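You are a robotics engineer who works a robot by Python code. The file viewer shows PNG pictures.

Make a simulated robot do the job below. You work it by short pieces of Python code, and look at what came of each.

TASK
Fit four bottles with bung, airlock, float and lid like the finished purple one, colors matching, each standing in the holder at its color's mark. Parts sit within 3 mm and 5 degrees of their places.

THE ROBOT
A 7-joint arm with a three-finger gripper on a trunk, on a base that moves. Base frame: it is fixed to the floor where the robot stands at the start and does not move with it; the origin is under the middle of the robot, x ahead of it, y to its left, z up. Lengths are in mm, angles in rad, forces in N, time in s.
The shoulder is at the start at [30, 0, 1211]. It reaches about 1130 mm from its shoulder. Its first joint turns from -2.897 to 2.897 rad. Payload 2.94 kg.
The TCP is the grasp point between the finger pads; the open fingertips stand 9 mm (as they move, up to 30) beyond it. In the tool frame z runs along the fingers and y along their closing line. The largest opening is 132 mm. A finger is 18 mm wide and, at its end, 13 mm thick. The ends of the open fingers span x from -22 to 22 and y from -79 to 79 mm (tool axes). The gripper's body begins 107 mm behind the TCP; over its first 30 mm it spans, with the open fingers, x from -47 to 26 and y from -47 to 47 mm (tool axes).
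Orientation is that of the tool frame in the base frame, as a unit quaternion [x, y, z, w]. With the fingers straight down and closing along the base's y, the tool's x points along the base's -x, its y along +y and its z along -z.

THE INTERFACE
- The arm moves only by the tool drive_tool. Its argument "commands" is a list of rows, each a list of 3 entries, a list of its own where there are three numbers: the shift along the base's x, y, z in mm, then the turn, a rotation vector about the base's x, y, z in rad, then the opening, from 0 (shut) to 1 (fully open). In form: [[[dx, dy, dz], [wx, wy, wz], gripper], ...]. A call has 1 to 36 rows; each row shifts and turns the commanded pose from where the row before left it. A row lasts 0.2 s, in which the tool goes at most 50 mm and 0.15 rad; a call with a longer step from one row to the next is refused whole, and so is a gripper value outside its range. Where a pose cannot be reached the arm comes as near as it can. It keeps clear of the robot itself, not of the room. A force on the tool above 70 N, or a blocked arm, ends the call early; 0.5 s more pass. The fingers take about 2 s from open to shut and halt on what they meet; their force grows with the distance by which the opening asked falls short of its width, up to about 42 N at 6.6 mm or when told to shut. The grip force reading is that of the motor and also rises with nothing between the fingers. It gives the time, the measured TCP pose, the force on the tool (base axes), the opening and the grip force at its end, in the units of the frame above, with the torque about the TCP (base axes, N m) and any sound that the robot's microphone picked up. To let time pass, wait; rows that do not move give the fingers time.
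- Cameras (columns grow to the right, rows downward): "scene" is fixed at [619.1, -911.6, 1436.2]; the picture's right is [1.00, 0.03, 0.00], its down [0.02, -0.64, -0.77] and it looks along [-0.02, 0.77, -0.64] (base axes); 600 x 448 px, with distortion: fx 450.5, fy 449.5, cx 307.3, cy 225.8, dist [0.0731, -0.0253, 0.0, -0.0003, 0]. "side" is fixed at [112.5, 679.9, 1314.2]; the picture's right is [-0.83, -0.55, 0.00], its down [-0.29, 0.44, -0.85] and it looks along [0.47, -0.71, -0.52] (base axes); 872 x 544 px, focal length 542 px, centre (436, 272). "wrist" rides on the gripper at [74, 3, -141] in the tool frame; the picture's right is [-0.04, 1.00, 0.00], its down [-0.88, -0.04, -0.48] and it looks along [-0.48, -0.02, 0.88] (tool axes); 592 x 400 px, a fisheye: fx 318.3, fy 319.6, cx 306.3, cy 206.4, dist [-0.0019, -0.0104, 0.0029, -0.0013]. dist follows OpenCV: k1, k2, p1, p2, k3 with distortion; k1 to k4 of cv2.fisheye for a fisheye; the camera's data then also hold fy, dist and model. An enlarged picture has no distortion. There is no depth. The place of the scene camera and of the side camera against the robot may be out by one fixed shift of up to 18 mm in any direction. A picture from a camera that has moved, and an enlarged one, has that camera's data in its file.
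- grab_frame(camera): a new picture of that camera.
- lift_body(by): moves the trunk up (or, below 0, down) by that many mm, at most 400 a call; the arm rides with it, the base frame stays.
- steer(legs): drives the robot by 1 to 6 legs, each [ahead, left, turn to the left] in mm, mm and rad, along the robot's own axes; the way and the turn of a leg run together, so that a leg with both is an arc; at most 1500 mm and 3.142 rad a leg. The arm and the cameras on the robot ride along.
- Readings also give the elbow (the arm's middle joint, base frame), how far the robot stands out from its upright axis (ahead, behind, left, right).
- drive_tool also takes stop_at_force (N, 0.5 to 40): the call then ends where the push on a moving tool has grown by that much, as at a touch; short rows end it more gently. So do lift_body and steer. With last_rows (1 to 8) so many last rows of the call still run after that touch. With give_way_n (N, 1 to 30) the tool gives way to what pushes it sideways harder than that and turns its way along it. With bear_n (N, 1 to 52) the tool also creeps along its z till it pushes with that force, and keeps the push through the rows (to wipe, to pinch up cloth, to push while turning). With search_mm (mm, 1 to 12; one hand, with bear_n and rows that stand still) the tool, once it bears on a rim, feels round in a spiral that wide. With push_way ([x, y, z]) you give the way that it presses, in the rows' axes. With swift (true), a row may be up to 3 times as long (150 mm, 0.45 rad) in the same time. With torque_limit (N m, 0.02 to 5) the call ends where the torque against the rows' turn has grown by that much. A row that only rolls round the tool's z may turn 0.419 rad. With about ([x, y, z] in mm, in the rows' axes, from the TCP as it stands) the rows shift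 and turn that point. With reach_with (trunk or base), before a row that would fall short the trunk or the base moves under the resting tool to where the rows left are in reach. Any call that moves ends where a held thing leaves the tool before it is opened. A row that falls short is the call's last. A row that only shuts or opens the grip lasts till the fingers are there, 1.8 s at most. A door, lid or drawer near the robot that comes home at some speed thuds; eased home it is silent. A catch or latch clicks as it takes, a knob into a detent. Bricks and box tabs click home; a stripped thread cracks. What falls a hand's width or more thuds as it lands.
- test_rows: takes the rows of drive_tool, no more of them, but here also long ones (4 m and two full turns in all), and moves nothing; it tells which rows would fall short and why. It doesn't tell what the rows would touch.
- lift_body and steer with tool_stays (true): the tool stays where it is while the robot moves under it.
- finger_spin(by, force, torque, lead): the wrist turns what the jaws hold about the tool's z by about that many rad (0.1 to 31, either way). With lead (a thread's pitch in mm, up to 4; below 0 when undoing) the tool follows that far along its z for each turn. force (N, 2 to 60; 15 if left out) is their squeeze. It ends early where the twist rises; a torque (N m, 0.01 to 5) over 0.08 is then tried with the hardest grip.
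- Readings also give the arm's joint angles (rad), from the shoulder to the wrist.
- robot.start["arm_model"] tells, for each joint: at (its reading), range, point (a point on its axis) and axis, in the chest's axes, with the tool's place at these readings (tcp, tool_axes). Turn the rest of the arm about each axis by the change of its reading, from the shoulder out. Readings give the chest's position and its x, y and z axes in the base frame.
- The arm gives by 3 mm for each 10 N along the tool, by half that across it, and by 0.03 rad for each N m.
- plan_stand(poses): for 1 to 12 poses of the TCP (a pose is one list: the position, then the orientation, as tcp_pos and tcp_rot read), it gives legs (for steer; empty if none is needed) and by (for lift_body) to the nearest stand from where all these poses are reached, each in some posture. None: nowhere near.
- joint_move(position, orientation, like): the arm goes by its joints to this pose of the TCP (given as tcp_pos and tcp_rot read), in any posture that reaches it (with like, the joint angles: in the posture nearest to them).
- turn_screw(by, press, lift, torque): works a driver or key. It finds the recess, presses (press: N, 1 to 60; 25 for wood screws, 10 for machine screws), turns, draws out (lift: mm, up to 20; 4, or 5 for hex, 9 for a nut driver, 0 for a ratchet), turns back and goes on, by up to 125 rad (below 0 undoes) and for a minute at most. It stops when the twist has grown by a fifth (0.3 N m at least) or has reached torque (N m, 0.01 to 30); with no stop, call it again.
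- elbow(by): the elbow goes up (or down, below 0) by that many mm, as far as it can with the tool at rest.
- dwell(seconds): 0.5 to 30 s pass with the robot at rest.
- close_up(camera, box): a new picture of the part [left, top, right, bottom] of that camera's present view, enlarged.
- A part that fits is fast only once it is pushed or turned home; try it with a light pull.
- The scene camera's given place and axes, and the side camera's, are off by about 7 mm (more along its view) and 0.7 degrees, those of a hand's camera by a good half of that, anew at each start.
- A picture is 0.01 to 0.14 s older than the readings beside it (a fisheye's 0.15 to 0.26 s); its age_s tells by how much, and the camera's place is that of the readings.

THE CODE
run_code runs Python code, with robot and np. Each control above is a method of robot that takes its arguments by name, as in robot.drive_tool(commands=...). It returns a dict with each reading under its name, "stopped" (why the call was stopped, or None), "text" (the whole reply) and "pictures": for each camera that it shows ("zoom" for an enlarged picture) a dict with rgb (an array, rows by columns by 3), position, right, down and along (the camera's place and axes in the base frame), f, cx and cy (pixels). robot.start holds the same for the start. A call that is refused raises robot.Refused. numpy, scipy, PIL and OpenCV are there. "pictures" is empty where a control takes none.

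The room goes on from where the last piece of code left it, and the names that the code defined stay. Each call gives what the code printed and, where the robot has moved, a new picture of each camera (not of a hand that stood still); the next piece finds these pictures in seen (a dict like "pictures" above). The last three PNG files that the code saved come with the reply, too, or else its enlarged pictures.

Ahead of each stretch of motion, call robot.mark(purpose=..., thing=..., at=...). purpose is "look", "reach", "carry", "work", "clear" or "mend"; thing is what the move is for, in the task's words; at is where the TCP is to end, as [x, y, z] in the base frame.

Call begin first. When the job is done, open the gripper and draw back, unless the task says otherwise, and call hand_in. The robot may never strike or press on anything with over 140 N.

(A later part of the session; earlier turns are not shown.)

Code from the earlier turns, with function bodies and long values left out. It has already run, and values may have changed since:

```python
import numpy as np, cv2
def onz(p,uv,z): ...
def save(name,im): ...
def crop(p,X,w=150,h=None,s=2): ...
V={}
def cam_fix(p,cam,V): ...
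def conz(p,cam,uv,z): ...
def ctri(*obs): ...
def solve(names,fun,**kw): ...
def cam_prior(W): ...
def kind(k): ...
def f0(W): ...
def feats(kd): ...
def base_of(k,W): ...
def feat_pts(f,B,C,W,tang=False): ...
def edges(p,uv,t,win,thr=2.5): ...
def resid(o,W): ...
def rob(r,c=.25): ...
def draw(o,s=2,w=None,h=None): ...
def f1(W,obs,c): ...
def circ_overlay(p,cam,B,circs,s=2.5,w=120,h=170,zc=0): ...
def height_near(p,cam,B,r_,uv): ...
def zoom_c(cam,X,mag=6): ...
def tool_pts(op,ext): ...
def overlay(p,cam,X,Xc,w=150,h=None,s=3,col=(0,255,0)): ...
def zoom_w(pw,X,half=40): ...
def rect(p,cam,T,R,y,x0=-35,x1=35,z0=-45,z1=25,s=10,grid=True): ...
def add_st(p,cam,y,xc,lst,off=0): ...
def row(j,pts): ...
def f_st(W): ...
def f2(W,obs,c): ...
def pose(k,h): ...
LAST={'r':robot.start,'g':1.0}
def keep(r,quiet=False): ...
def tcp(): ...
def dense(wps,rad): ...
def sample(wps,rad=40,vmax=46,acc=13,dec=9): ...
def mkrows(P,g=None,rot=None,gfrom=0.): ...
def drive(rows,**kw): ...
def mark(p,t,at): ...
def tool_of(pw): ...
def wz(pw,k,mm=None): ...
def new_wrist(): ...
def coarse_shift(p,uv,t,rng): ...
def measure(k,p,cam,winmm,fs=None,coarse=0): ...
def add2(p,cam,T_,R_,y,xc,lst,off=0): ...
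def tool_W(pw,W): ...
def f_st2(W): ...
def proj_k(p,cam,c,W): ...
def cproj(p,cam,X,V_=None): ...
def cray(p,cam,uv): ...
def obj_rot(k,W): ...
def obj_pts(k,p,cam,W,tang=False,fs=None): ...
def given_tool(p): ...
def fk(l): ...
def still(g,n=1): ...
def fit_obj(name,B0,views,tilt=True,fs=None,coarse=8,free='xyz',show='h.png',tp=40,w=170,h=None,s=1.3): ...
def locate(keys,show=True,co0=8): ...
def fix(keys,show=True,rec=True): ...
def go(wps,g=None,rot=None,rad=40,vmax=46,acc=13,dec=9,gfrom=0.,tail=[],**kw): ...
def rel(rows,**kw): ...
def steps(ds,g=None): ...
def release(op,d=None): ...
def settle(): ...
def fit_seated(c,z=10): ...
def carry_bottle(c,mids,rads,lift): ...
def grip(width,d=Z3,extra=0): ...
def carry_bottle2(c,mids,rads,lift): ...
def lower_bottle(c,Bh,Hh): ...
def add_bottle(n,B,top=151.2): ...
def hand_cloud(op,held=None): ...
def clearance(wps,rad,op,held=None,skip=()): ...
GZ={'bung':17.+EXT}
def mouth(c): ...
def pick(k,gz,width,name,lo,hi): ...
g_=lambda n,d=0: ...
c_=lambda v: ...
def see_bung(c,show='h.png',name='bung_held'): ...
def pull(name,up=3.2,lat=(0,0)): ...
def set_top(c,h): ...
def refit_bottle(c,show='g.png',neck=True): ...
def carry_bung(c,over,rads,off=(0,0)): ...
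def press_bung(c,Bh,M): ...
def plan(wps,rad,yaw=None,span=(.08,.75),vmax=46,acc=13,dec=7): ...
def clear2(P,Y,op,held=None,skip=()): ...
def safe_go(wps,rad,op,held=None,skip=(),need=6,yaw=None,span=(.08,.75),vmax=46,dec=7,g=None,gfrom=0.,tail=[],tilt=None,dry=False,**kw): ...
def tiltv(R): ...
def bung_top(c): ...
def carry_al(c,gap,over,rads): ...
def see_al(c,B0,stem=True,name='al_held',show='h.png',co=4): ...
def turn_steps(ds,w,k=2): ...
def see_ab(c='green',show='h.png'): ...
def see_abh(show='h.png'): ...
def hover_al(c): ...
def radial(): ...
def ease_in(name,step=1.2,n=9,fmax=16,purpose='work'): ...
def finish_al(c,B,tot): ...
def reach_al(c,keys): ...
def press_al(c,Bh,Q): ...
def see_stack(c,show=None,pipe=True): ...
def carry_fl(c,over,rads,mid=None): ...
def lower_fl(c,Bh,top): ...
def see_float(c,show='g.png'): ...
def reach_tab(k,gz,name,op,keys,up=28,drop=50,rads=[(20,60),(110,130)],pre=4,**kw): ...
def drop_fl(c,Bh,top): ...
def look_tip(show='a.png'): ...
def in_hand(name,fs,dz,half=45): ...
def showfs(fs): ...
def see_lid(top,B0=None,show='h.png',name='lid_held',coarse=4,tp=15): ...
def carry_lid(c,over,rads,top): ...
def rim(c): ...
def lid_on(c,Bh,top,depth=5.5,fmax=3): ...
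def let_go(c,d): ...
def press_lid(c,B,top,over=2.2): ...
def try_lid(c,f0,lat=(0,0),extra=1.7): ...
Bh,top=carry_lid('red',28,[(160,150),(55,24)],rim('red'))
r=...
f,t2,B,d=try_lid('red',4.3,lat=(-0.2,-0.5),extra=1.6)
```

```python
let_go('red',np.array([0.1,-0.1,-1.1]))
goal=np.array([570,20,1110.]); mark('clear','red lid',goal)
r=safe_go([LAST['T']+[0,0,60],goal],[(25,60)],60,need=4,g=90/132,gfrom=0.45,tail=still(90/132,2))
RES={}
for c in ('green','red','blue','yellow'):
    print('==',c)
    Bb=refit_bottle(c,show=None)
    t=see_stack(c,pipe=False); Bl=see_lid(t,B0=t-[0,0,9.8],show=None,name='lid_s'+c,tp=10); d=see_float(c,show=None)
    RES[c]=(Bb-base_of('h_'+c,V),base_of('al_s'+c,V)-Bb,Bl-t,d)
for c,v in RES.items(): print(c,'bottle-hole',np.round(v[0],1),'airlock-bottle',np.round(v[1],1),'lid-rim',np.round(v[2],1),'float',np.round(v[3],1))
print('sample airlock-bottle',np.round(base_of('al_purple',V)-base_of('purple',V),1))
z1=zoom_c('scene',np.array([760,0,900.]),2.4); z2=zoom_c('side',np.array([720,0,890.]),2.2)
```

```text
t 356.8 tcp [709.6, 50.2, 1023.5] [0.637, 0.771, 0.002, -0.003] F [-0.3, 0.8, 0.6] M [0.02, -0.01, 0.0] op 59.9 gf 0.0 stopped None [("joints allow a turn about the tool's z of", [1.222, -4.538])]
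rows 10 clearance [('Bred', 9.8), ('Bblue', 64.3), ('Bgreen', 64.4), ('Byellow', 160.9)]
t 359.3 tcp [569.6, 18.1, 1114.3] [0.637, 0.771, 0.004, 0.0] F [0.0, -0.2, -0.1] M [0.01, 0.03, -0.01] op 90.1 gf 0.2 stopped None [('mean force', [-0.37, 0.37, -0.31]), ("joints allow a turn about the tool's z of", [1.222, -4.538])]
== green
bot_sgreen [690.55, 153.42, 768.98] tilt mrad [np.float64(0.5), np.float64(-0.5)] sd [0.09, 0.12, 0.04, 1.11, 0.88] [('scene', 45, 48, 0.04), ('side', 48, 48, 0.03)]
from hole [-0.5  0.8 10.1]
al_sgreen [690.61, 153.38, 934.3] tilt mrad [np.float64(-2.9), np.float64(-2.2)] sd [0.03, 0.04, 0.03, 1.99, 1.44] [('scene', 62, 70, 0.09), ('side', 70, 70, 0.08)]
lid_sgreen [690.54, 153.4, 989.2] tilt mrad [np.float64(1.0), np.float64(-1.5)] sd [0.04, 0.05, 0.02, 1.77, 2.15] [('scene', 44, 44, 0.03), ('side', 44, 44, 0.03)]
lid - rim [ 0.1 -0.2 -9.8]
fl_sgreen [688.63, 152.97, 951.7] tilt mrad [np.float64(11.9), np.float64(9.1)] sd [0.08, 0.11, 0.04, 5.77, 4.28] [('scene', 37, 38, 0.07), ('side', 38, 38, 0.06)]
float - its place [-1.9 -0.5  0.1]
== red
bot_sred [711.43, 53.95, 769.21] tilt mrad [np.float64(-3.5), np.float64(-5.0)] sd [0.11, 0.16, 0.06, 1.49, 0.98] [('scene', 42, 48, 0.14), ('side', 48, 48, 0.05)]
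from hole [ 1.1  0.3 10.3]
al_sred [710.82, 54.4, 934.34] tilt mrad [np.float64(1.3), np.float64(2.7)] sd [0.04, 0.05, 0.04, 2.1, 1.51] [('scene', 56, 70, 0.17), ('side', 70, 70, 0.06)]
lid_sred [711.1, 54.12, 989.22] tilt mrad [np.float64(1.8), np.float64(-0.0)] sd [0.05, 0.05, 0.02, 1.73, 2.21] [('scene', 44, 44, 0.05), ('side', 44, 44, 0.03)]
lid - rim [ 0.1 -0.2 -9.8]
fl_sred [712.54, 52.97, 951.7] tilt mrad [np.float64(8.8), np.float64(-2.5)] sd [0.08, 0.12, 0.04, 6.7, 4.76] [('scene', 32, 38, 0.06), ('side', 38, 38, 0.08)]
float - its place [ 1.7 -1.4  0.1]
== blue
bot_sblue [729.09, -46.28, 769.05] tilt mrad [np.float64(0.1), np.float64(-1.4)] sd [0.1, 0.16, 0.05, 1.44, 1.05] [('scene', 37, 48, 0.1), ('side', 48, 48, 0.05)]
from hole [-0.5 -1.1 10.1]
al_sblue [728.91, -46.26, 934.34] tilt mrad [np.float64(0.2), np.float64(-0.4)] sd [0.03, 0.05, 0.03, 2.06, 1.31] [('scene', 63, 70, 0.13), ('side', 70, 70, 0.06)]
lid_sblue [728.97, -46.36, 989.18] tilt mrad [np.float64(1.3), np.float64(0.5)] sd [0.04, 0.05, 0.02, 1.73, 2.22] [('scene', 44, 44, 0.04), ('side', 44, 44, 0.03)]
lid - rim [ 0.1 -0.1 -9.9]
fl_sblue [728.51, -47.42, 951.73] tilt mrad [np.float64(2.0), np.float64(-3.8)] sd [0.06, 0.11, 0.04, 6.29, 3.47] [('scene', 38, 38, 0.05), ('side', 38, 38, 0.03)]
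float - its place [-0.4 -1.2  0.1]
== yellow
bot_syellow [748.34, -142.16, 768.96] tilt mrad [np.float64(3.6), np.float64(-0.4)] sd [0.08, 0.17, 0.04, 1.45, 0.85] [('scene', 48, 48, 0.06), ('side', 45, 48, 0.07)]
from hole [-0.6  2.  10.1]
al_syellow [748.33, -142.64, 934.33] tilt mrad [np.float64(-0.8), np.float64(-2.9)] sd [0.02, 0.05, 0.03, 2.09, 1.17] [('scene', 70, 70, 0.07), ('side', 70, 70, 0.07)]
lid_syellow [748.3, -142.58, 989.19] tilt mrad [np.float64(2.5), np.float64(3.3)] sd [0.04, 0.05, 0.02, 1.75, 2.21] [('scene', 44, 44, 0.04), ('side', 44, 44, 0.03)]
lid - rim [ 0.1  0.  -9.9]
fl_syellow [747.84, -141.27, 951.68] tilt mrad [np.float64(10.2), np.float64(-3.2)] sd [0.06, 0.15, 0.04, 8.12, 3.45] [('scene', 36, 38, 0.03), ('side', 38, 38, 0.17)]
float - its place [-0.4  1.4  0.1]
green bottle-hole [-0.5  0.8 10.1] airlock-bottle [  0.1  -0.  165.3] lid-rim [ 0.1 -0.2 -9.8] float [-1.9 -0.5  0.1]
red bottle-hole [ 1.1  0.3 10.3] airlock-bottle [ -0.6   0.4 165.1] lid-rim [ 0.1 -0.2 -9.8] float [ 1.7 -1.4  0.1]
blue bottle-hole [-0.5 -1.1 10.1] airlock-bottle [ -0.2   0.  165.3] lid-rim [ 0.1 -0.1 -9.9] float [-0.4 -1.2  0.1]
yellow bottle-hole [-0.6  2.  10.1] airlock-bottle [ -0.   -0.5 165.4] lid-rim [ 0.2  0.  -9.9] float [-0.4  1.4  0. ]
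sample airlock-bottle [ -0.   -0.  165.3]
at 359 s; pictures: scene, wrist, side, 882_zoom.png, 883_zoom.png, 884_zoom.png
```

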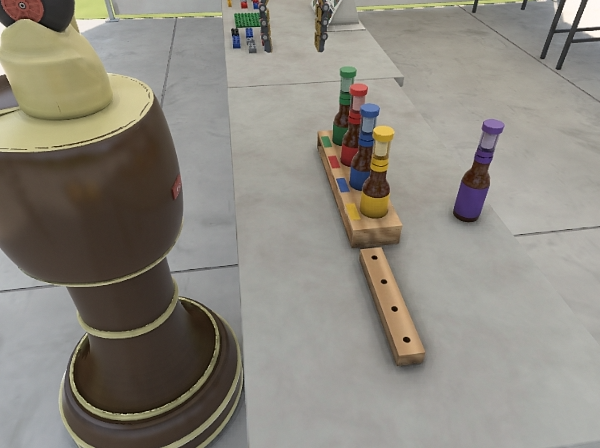

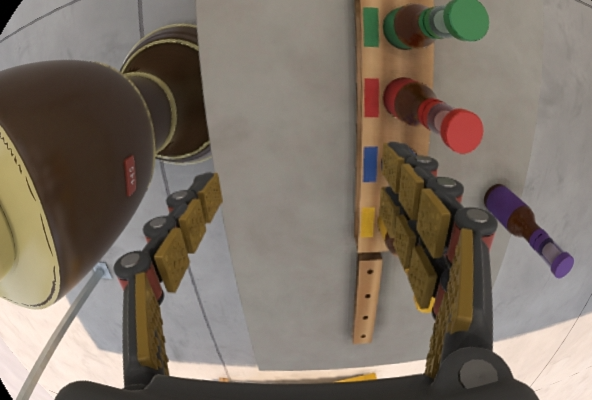

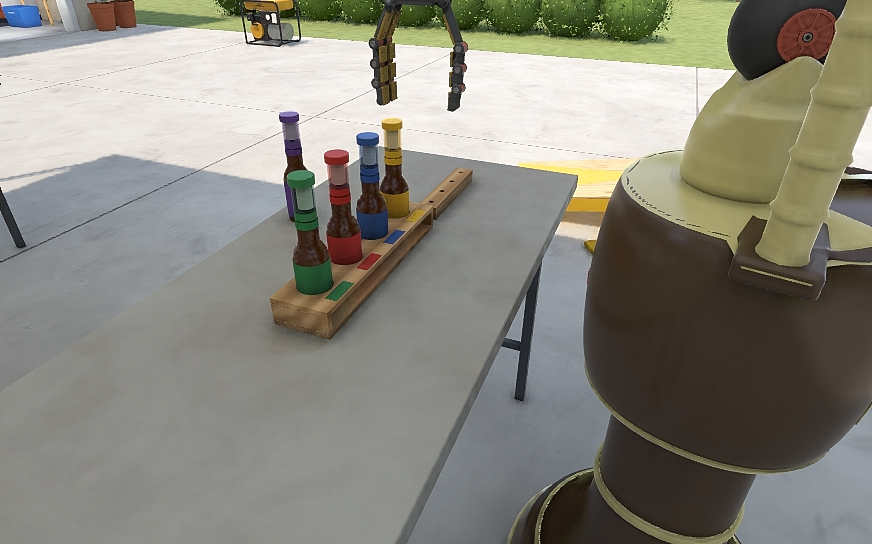

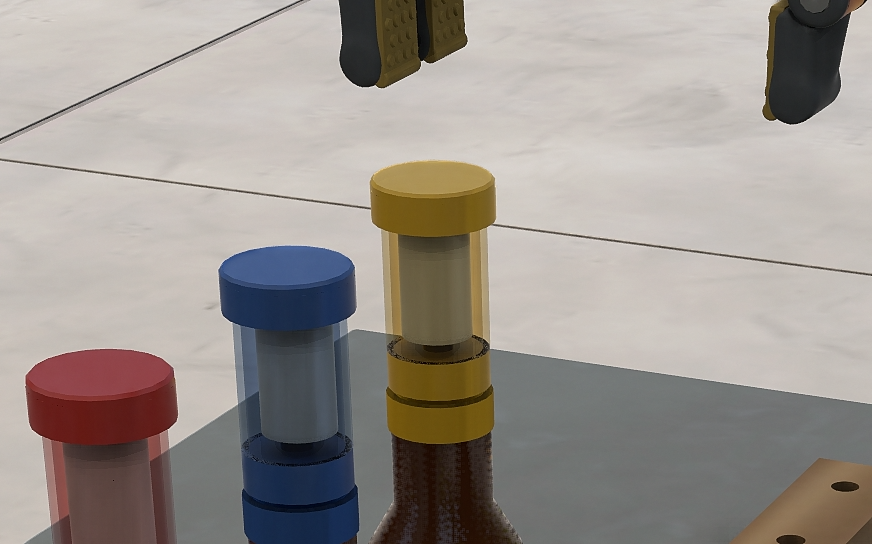

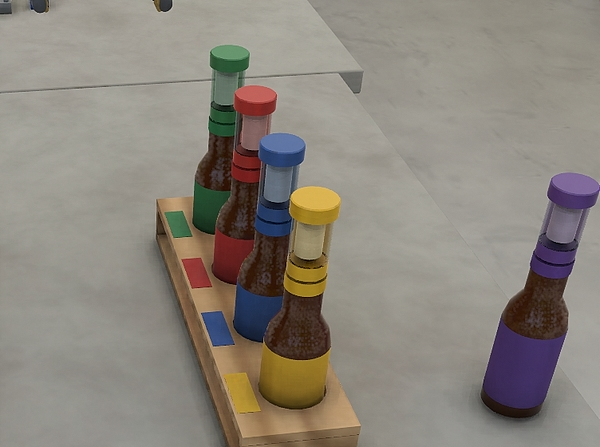

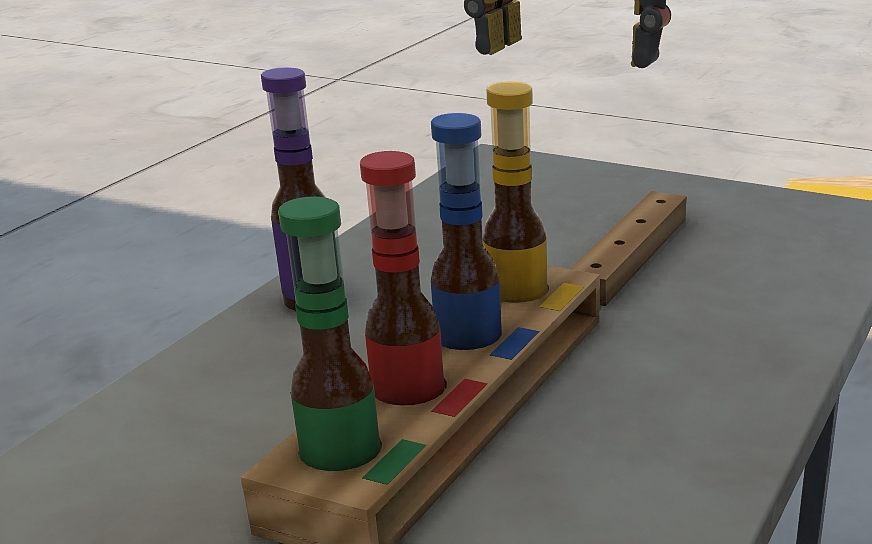

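```python
k='al_syellow'; B0=base_of(k,V)+[0,0,17.4]
for i in range(3):
    vs=[(zoom_c(cm,B0+[0,0,20]),cm) for cm in('scene','side')]
    fs=[('side',g_('R_fl'),(c_(3.),c_(22.)),0,0,12),('arc',g_('R_fl'),c_(0.),-75,75,18)]
    B,ob=fit_obj('fl_chk',B0,vs,fs=fs,w=90,h=120,s=3.,coarse=2,tilt=False,free='xy',show='g.png')
    print('float - airlock',np.round(B-B0,2),' float - hole',np.round((B-base_of('h_yellow',V))[:2],2))
print('stack - hole',np.round((base_of(k,V)-base_of('h_yellow',V))[:2],2))
z=zoom_c('scene',base_of('h_yellow',V)+[0,0,55]); z=zoom_c('side',base_of('h_yellow',V)+[0,0,55])
print('purple now',np.round(base_of('al_purple',V),1),'start',np.round(base_of('purple',V),1))
```

```text
fl_chk [747.79, -141.46, 951.73] tilt mrad [0, 0] sd [0.03, 0.06] [('scene', 42, 42, 0.04), ('side', 42, 42, 0.23)]
float - airlock [-0.5  1.2  0. ]  float - hole [-1.1  2.7]
fl_chk [747.79, -141.46, 951.73] tilt mrad [0, 0] sd [0.03, 0.06] [('scene', 42, 42, 0.04), ('side', 42, 42, 0.22)]
float - airlock [-0.5  1.2  0. ]  float - hole [-1.1  2.7]
fl_chk [747.79, -141.46, 951.73] tilt mrad [0, 0] sd [0.03, 0.06] [('scene', 42, 42, 0.04), ('side', 42, 42, 0.23)]
float - airlock [-0.5  1.2  0. ]  float - hole [-1.1  2.7]
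stack - hole [-0.6  1.5]
purple now [970.  -89.5 924.2] start [970.  -89.4 758.9]
at 359 s; pictures: g.png
```

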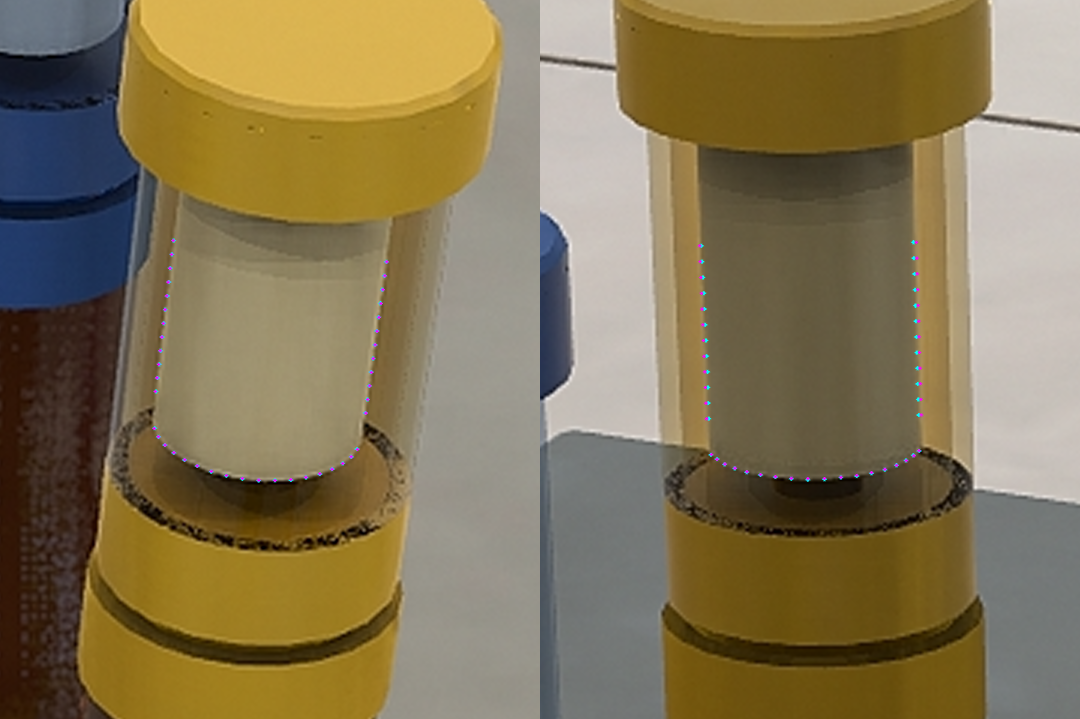

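Request:
hand_in()

```text
Handed in.
```

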